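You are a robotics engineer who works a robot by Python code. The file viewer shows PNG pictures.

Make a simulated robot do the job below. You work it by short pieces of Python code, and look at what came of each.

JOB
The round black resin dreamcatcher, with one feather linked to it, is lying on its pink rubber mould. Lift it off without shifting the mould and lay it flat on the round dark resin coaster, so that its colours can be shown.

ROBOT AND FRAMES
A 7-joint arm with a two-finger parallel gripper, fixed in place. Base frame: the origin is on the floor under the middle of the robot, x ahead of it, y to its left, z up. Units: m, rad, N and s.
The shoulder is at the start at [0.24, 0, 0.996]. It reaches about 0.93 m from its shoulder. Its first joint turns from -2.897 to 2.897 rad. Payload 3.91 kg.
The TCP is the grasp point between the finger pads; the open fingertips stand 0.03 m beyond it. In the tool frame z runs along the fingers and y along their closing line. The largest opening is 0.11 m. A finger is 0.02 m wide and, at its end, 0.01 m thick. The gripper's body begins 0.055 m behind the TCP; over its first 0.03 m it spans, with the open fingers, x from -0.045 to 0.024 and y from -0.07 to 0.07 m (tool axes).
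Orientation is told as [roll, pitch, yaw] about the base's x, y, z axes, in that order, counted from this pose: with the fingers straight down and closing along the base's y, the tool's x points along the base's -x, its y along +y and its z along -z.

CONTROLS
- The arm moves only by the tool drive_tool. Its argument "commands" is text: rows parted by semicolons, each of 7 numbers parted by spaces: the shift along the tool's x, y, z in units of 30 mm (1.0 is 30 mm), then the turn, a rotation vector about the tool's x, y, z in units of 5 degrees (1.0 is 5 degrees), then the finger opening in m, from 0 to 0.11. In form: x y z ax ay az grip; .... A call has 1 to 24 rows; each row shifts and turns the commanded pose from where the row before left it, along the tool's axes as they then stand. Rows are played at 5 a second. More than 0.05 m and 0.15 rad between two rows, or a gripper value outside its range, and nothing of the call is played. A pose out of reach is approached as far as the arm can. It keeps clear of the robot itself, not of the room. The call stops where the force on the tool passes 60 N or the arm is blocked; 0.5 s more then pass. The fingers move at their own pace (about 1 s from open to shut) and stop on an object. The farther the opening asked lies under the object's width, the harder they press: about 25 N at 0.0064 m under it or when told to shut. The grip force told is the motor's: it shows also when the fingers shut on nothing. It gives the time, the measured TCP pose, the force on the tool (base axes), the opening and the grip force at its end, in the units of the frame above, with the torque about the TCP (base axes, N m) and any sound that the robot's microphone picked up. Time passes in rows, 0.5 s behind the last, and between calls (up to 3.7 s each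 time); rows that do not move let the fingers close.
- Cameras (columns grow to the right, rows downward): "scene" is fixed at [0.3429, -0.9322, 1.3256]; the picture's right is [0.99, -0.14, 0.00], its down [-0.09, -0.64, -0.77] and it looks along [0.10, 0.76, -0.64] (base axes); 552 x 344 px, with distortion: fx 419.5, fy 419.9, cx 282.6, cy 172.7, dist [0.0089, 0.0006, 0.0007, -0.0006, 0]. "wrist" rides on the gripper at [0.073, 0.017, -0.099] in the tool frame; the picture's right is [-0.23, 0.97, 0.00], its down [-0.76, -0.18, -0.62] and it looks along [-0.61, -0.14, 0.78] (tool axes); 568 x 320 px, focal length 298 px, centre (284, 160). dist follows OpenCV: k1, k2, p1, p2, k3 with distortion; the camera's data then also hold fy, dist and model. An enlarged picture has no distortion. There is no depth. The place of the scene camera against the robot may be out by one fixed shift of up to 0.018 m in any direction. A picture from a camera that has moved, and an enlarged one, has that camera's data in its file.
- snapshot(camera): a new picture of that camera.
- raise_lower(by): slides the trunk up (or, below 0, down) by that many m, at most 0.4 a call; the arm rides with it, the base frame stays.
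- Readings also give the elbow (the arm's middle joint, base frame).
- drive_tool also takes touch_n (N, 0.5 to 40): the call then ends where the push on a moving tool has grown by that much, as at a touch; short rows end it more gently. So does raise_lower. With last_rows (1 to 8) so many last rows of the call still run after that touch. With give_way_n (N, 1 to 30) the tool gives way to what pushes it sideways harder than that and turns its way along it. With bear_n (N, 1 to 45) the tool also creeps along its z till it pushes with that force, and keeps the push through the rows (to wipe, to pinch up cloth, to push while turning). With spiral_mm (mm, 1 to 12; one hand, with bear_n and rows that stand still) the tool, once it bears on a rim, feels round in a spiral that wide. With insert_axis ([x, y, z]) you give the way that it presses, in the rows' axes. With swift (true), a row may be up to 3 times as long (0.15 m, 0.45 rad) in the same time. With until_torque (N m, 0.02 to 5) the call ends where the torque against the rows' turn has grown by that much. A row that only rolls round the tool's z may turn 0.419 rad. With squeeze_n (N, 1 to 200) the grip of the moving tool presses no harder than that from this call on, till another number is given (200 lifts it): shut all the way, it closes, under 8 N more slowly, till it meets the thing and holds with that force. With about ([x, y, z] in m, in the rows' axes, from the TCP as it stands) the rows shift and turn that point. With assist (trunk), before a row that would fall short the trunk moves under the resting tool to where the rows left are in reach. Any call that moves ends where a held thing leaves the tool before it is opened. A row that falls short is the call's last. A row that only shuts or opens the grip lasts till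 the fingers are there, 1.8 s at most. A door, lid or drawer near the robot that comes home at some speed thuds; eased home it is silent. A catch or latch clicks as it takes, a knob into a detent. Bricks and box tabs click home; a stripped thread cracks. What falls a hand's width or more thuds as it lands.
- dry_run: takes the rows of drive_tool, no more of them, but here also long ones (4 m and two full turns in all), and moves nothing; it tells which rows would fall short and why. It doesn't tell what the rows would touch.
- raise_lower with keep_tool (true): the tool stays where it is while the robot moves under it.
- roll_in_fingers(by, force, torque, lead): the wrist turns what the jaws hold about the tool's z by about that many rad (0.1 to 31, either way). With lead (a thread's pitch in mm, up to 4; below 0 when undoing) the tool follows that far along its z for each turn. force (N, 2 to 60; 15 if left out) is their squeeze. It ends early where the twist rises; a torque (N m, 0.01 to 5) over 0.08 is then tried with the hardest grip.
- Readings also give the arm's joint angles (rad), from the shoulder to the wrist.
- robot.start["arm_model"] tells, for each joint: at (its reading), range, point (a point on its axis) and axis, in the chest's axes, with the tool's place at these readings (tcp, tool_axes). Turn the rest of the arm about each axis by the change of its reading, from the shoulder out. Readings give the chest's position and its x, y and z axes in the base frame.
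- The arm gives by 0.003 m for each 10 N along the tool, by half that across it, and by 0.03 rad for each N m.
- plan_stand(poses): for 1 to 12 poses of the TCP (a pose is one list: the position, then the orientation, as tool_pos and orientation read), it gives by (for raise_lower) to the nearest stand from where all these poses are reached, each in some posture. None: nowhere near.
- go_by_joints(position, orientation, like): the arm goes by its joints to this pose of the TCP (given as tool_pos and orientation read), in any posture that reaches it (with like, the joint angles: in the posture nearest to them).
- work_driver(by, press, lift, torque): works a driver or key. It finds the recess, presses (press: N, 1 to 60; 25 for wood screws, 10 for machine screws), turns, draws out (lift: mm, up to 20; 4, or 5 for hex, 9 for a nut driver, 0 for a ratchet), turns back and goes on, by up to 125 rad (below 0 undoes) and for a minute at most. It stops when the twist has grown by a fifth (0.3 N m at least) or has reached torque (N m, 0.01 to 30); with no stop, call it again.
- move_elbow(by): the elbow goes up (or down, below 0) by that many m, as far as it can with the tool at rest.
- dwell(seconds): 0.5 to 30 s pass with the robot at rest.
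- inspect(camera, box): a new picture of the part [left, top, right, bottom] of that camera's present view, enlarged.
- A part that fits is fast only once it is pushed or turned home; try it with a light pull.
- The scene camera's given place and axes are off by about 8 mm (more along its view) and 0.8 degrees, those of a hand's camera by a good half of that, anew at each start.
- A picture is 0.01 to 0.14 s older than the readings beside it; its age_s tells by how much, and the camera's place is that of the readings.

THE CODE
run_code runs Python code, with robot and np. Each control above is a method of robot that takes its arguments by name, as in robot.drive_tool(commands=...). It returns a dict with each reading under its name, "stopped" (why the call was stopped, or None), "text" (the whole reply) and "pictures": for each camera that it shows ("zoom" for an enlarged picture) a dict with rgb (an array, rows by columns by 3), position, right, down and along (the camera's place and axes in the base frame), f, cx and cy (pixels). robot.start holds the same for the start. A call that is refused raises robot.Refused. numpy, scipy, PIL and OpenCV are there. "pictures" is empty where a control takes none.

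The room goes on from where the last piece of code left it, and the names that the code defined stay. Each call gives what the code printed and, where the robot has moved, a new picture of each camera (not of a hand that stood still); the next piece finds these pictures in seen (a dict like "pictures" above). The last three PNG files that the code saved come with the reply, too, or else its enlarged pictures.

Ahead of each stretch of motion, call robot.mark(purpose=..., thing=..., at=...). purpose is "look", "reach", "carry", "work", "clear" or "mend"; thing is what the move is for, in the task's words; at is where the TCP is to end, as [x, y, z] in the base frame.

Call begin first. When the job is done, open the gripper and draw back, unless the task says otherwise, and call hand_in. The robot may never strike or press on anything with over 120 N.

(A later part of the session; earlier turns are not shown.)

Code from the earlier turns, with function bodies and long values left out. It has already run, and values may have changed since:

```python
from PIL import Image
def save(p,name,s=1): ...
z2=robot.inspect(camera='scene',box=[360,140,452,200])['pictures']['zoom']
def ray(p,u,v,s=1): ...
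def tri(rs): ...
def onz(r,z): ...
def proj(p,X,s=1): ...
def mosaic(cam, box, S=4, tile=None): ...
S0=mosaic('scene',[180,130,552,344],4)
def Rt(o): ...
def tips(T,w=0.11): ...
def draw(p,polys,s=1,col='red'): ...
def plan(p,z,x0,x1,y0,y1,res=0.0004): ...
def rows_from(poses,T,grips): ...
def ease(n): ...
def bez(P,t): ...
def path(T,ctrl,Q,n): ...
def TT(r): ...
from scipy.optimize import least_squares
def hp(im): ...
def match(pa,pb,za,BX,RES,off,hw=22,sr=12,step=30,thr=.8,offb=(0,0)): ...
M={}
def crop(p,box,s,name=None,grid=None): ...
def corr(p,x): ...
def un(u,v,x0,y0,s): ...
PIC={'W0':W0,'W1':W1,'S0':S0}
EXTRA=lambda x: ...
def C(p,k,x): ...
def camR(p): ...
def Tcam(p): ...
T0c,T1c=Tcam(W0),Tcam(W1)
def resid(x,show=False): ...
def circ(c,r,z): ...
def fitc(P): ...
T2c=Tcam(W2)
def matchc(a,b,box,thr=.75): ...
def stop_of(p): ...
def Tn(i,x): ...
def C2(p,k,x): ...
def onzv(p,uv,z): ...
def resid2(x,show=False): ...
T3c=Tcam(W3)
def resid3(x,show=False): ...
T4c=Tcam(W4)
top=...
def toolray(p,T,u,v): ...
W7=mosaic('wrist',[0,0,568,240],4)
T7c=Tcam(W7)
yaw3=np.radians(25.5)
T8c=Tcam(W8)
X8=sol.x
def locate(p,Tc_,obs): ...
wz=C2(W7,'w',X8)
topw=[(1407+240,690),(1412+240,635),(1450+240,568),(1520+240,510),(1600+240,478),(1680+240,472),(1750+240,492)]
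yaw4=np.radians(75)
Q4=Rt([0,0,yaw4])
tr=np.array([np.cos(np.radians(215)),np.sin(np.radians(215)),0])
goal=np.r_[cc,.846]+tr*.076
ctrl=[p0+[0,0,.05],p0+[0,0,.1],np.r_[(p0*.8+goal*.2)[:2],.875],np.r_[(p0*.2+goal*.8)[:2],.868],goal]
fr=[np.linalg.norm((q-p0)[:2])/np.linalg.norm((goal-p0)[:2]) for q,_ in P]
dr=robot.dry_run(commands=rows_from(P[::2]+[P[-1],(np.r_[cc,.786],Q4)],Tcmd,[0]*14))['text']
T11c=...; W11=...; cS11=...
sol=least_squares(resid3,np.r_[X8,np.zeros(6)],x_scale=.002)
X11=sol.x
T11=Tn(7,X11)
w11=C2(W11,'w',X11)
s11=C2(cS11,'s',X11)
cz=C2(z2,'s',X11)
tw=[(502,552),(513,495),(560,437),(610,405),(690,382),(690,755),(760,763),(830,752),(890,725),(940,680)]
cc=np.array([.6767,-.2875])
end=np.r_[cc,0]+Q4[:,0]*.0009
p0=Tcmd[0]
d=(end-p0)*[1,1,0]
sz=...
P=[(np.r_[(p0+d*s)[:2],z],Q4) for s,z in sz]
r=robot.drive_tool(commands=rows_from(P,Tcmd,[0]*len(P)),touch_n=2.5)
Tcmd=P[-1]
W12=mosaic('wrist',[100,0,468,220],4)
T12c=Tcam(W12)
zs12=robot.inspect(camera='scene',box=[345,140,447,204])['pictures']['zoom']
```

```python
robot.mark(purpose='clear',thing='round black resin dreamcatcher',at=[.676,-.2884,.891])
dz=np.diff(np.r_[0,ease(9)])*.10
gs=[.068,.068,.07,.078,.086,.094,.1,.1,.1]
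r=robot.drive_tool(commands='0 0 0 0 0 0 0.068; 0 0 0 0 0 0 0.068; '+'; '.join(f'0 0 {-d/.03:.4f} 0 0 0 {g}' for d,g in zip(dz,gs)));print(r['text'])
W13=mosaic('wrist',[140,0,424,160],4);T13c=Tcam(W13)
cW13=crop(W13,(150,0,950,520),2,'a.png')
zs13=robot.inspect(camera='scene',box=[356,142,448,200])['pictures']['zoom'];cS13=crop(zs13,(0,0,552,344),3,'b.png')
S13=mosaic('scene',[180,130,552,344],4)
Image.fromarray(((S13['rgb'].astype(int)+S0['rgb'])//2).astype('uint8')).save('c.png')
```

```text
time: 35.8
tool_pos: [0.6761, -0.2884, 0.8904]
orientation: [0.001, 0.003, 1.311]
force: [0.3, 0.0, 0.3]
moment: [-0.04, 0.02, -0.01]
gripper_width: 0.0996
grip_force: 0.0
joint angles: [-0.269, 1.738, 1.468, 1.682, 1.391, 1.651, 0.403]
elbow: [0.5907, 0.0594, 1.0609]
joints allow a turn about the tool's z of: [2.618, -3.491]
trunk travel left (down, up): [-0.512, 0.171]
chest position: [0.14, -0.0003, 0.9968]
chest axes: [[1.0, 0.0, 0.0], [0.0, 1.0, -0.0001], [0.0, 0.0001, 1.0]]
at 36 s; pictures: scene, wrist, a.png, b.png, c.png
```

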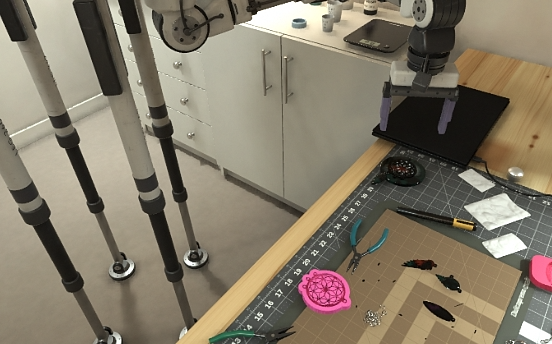

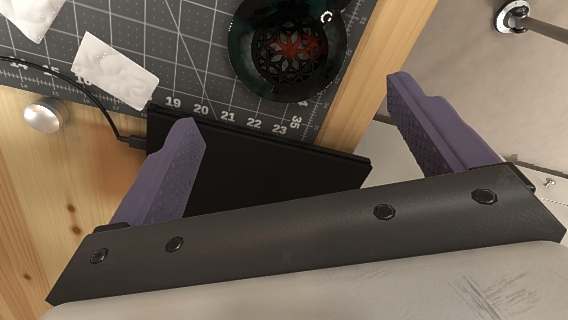

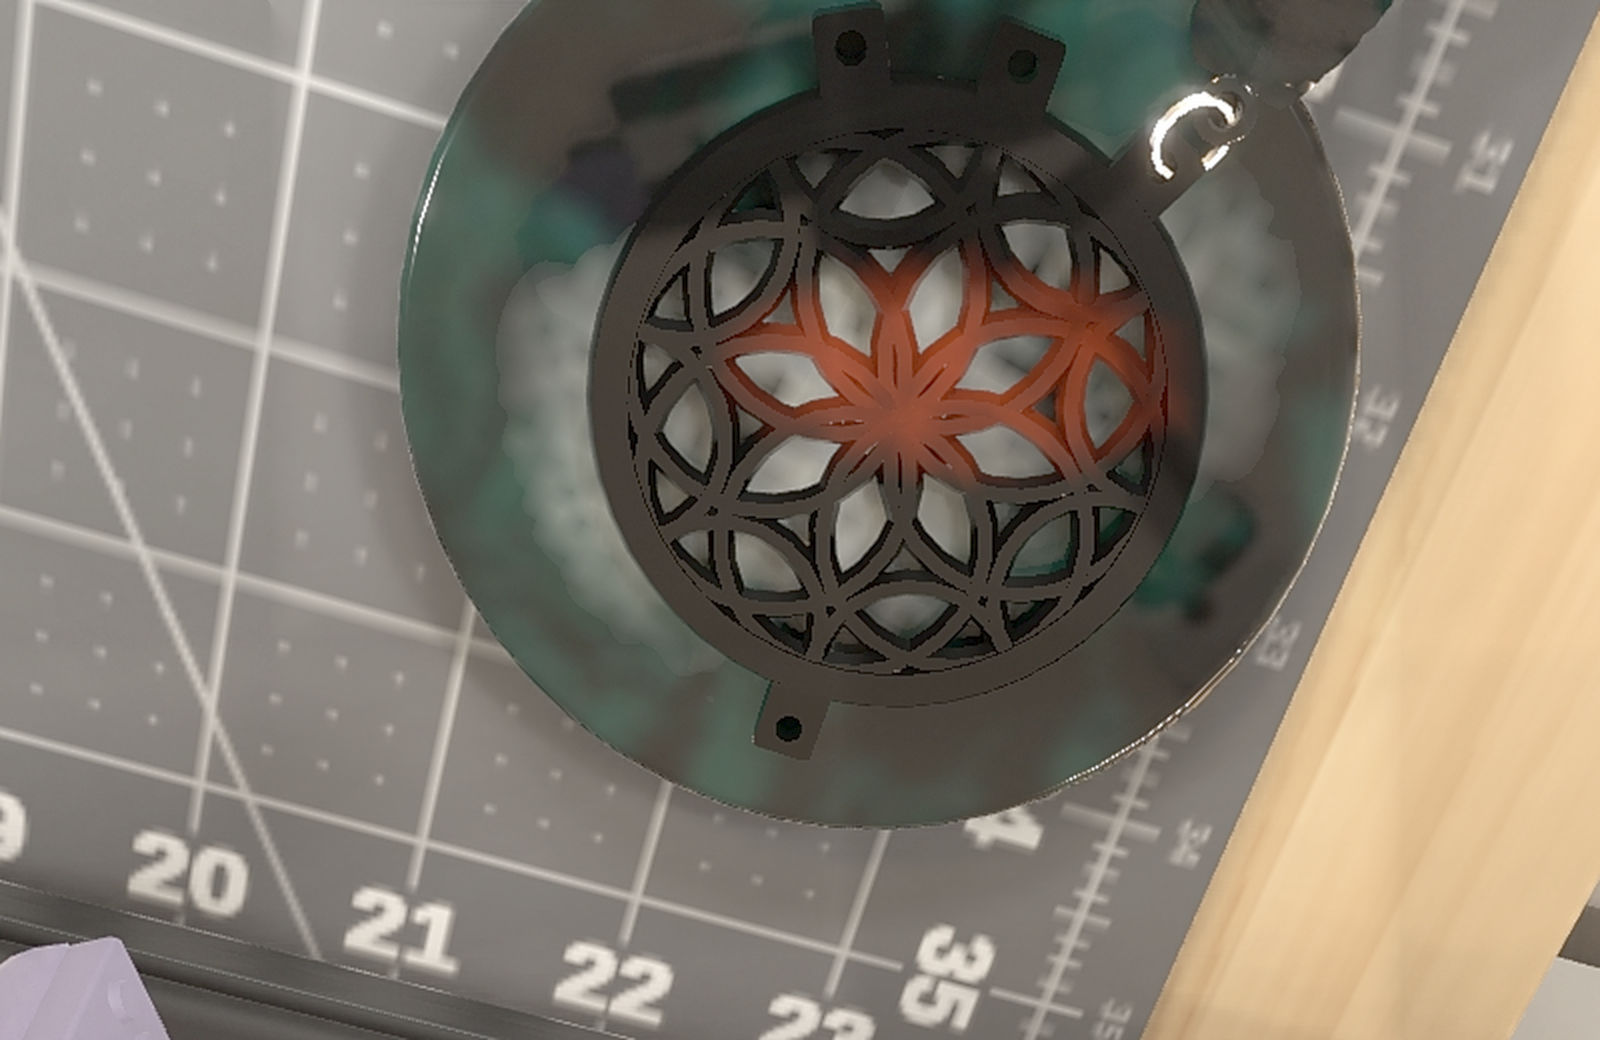

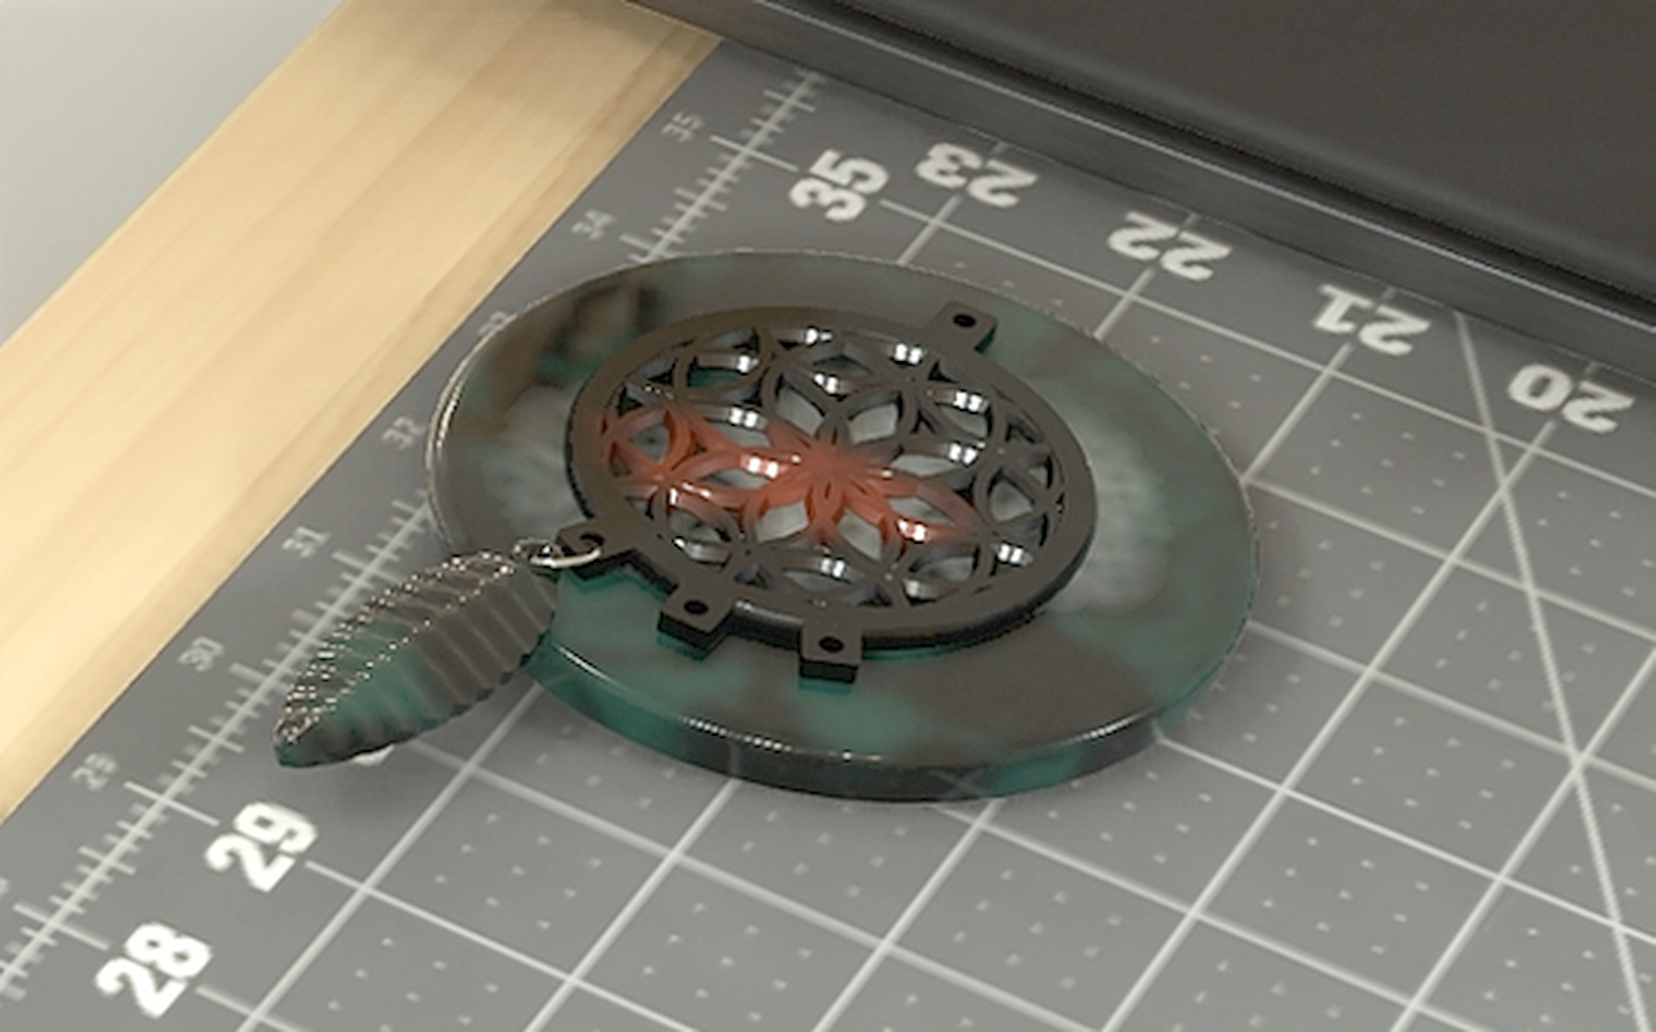

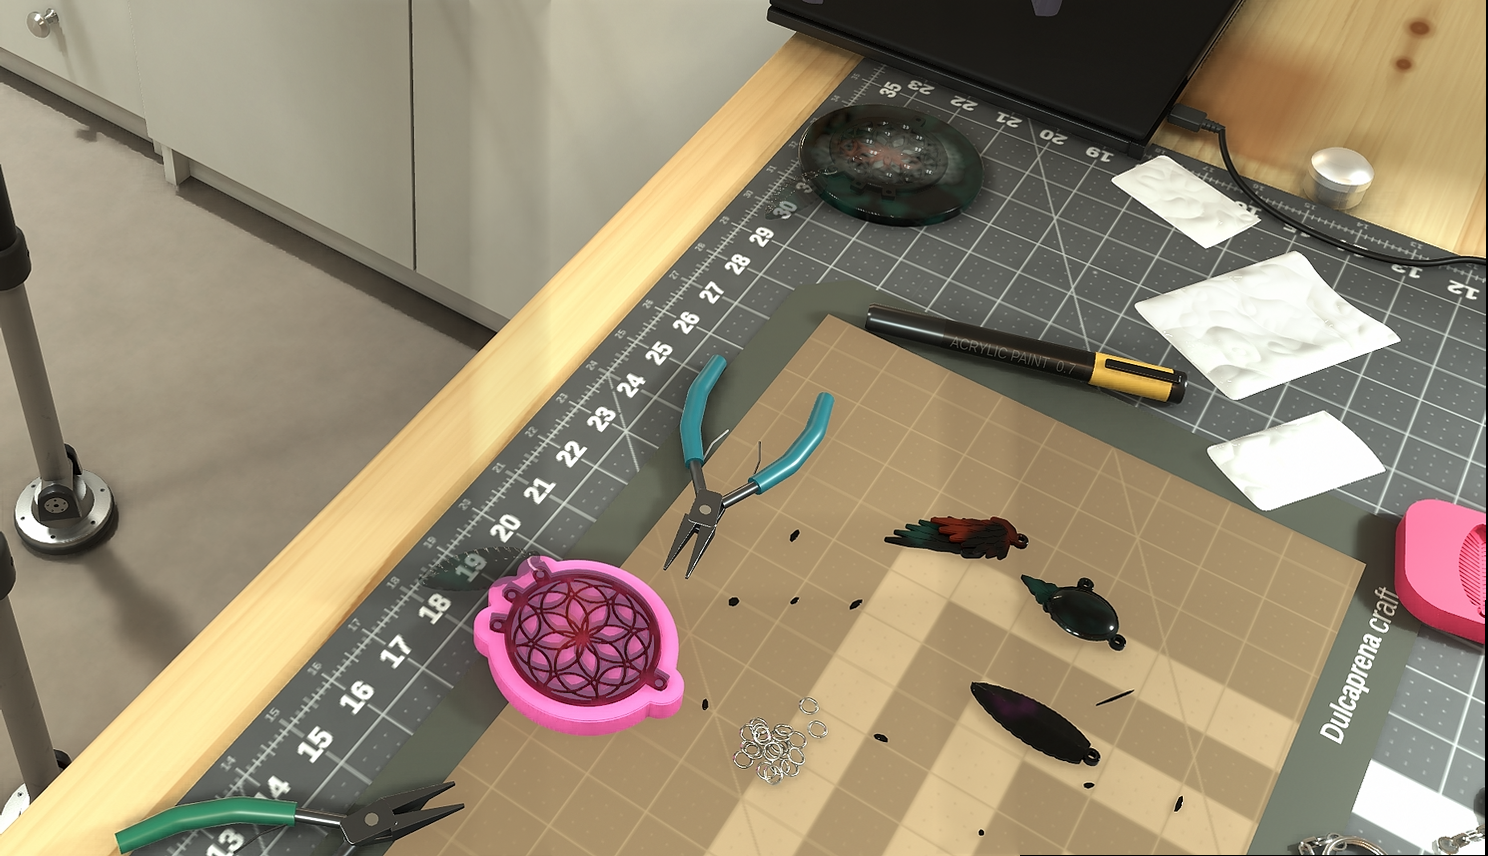

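```python
w13=corr(cW13,X11[:6]);s13=C2(cS13,'s',X11);A=[]
for n,a,b in(('t1',(850,48),(830,644)),('t2',(1022,63),(695,608)),('top',(789,728),(964,320))):
    Y,e=tri([ray(w13,*a),ray(s13,*b)]);A.append(Y);print(n,Y,e[0])
nrm=np.cross(A[1]-A[0],A[2]-A[0]);print('tilt',np.degrees(np.arccos(abs(nrm[2])/np.linalg.norm(nrm))),'offset',(A[1]+A[2])[:2]/2-cc)
```

```text
t1 [ 0.6621 -0.3195  0.7641] 0.0003100909428379674
t2 [ 0.649  -0.3112  0.7643] 0.0003378957603264923
top [ 0.6988 -0.2647  0.7642] 0.0004244454212565744
tilt 0.7458995292994939 offset [-0.0028 -0.0005]
at 36 s; pictures: none, as the robot has not moved
```

Request:
hand_in()

```text
Handed in.
```

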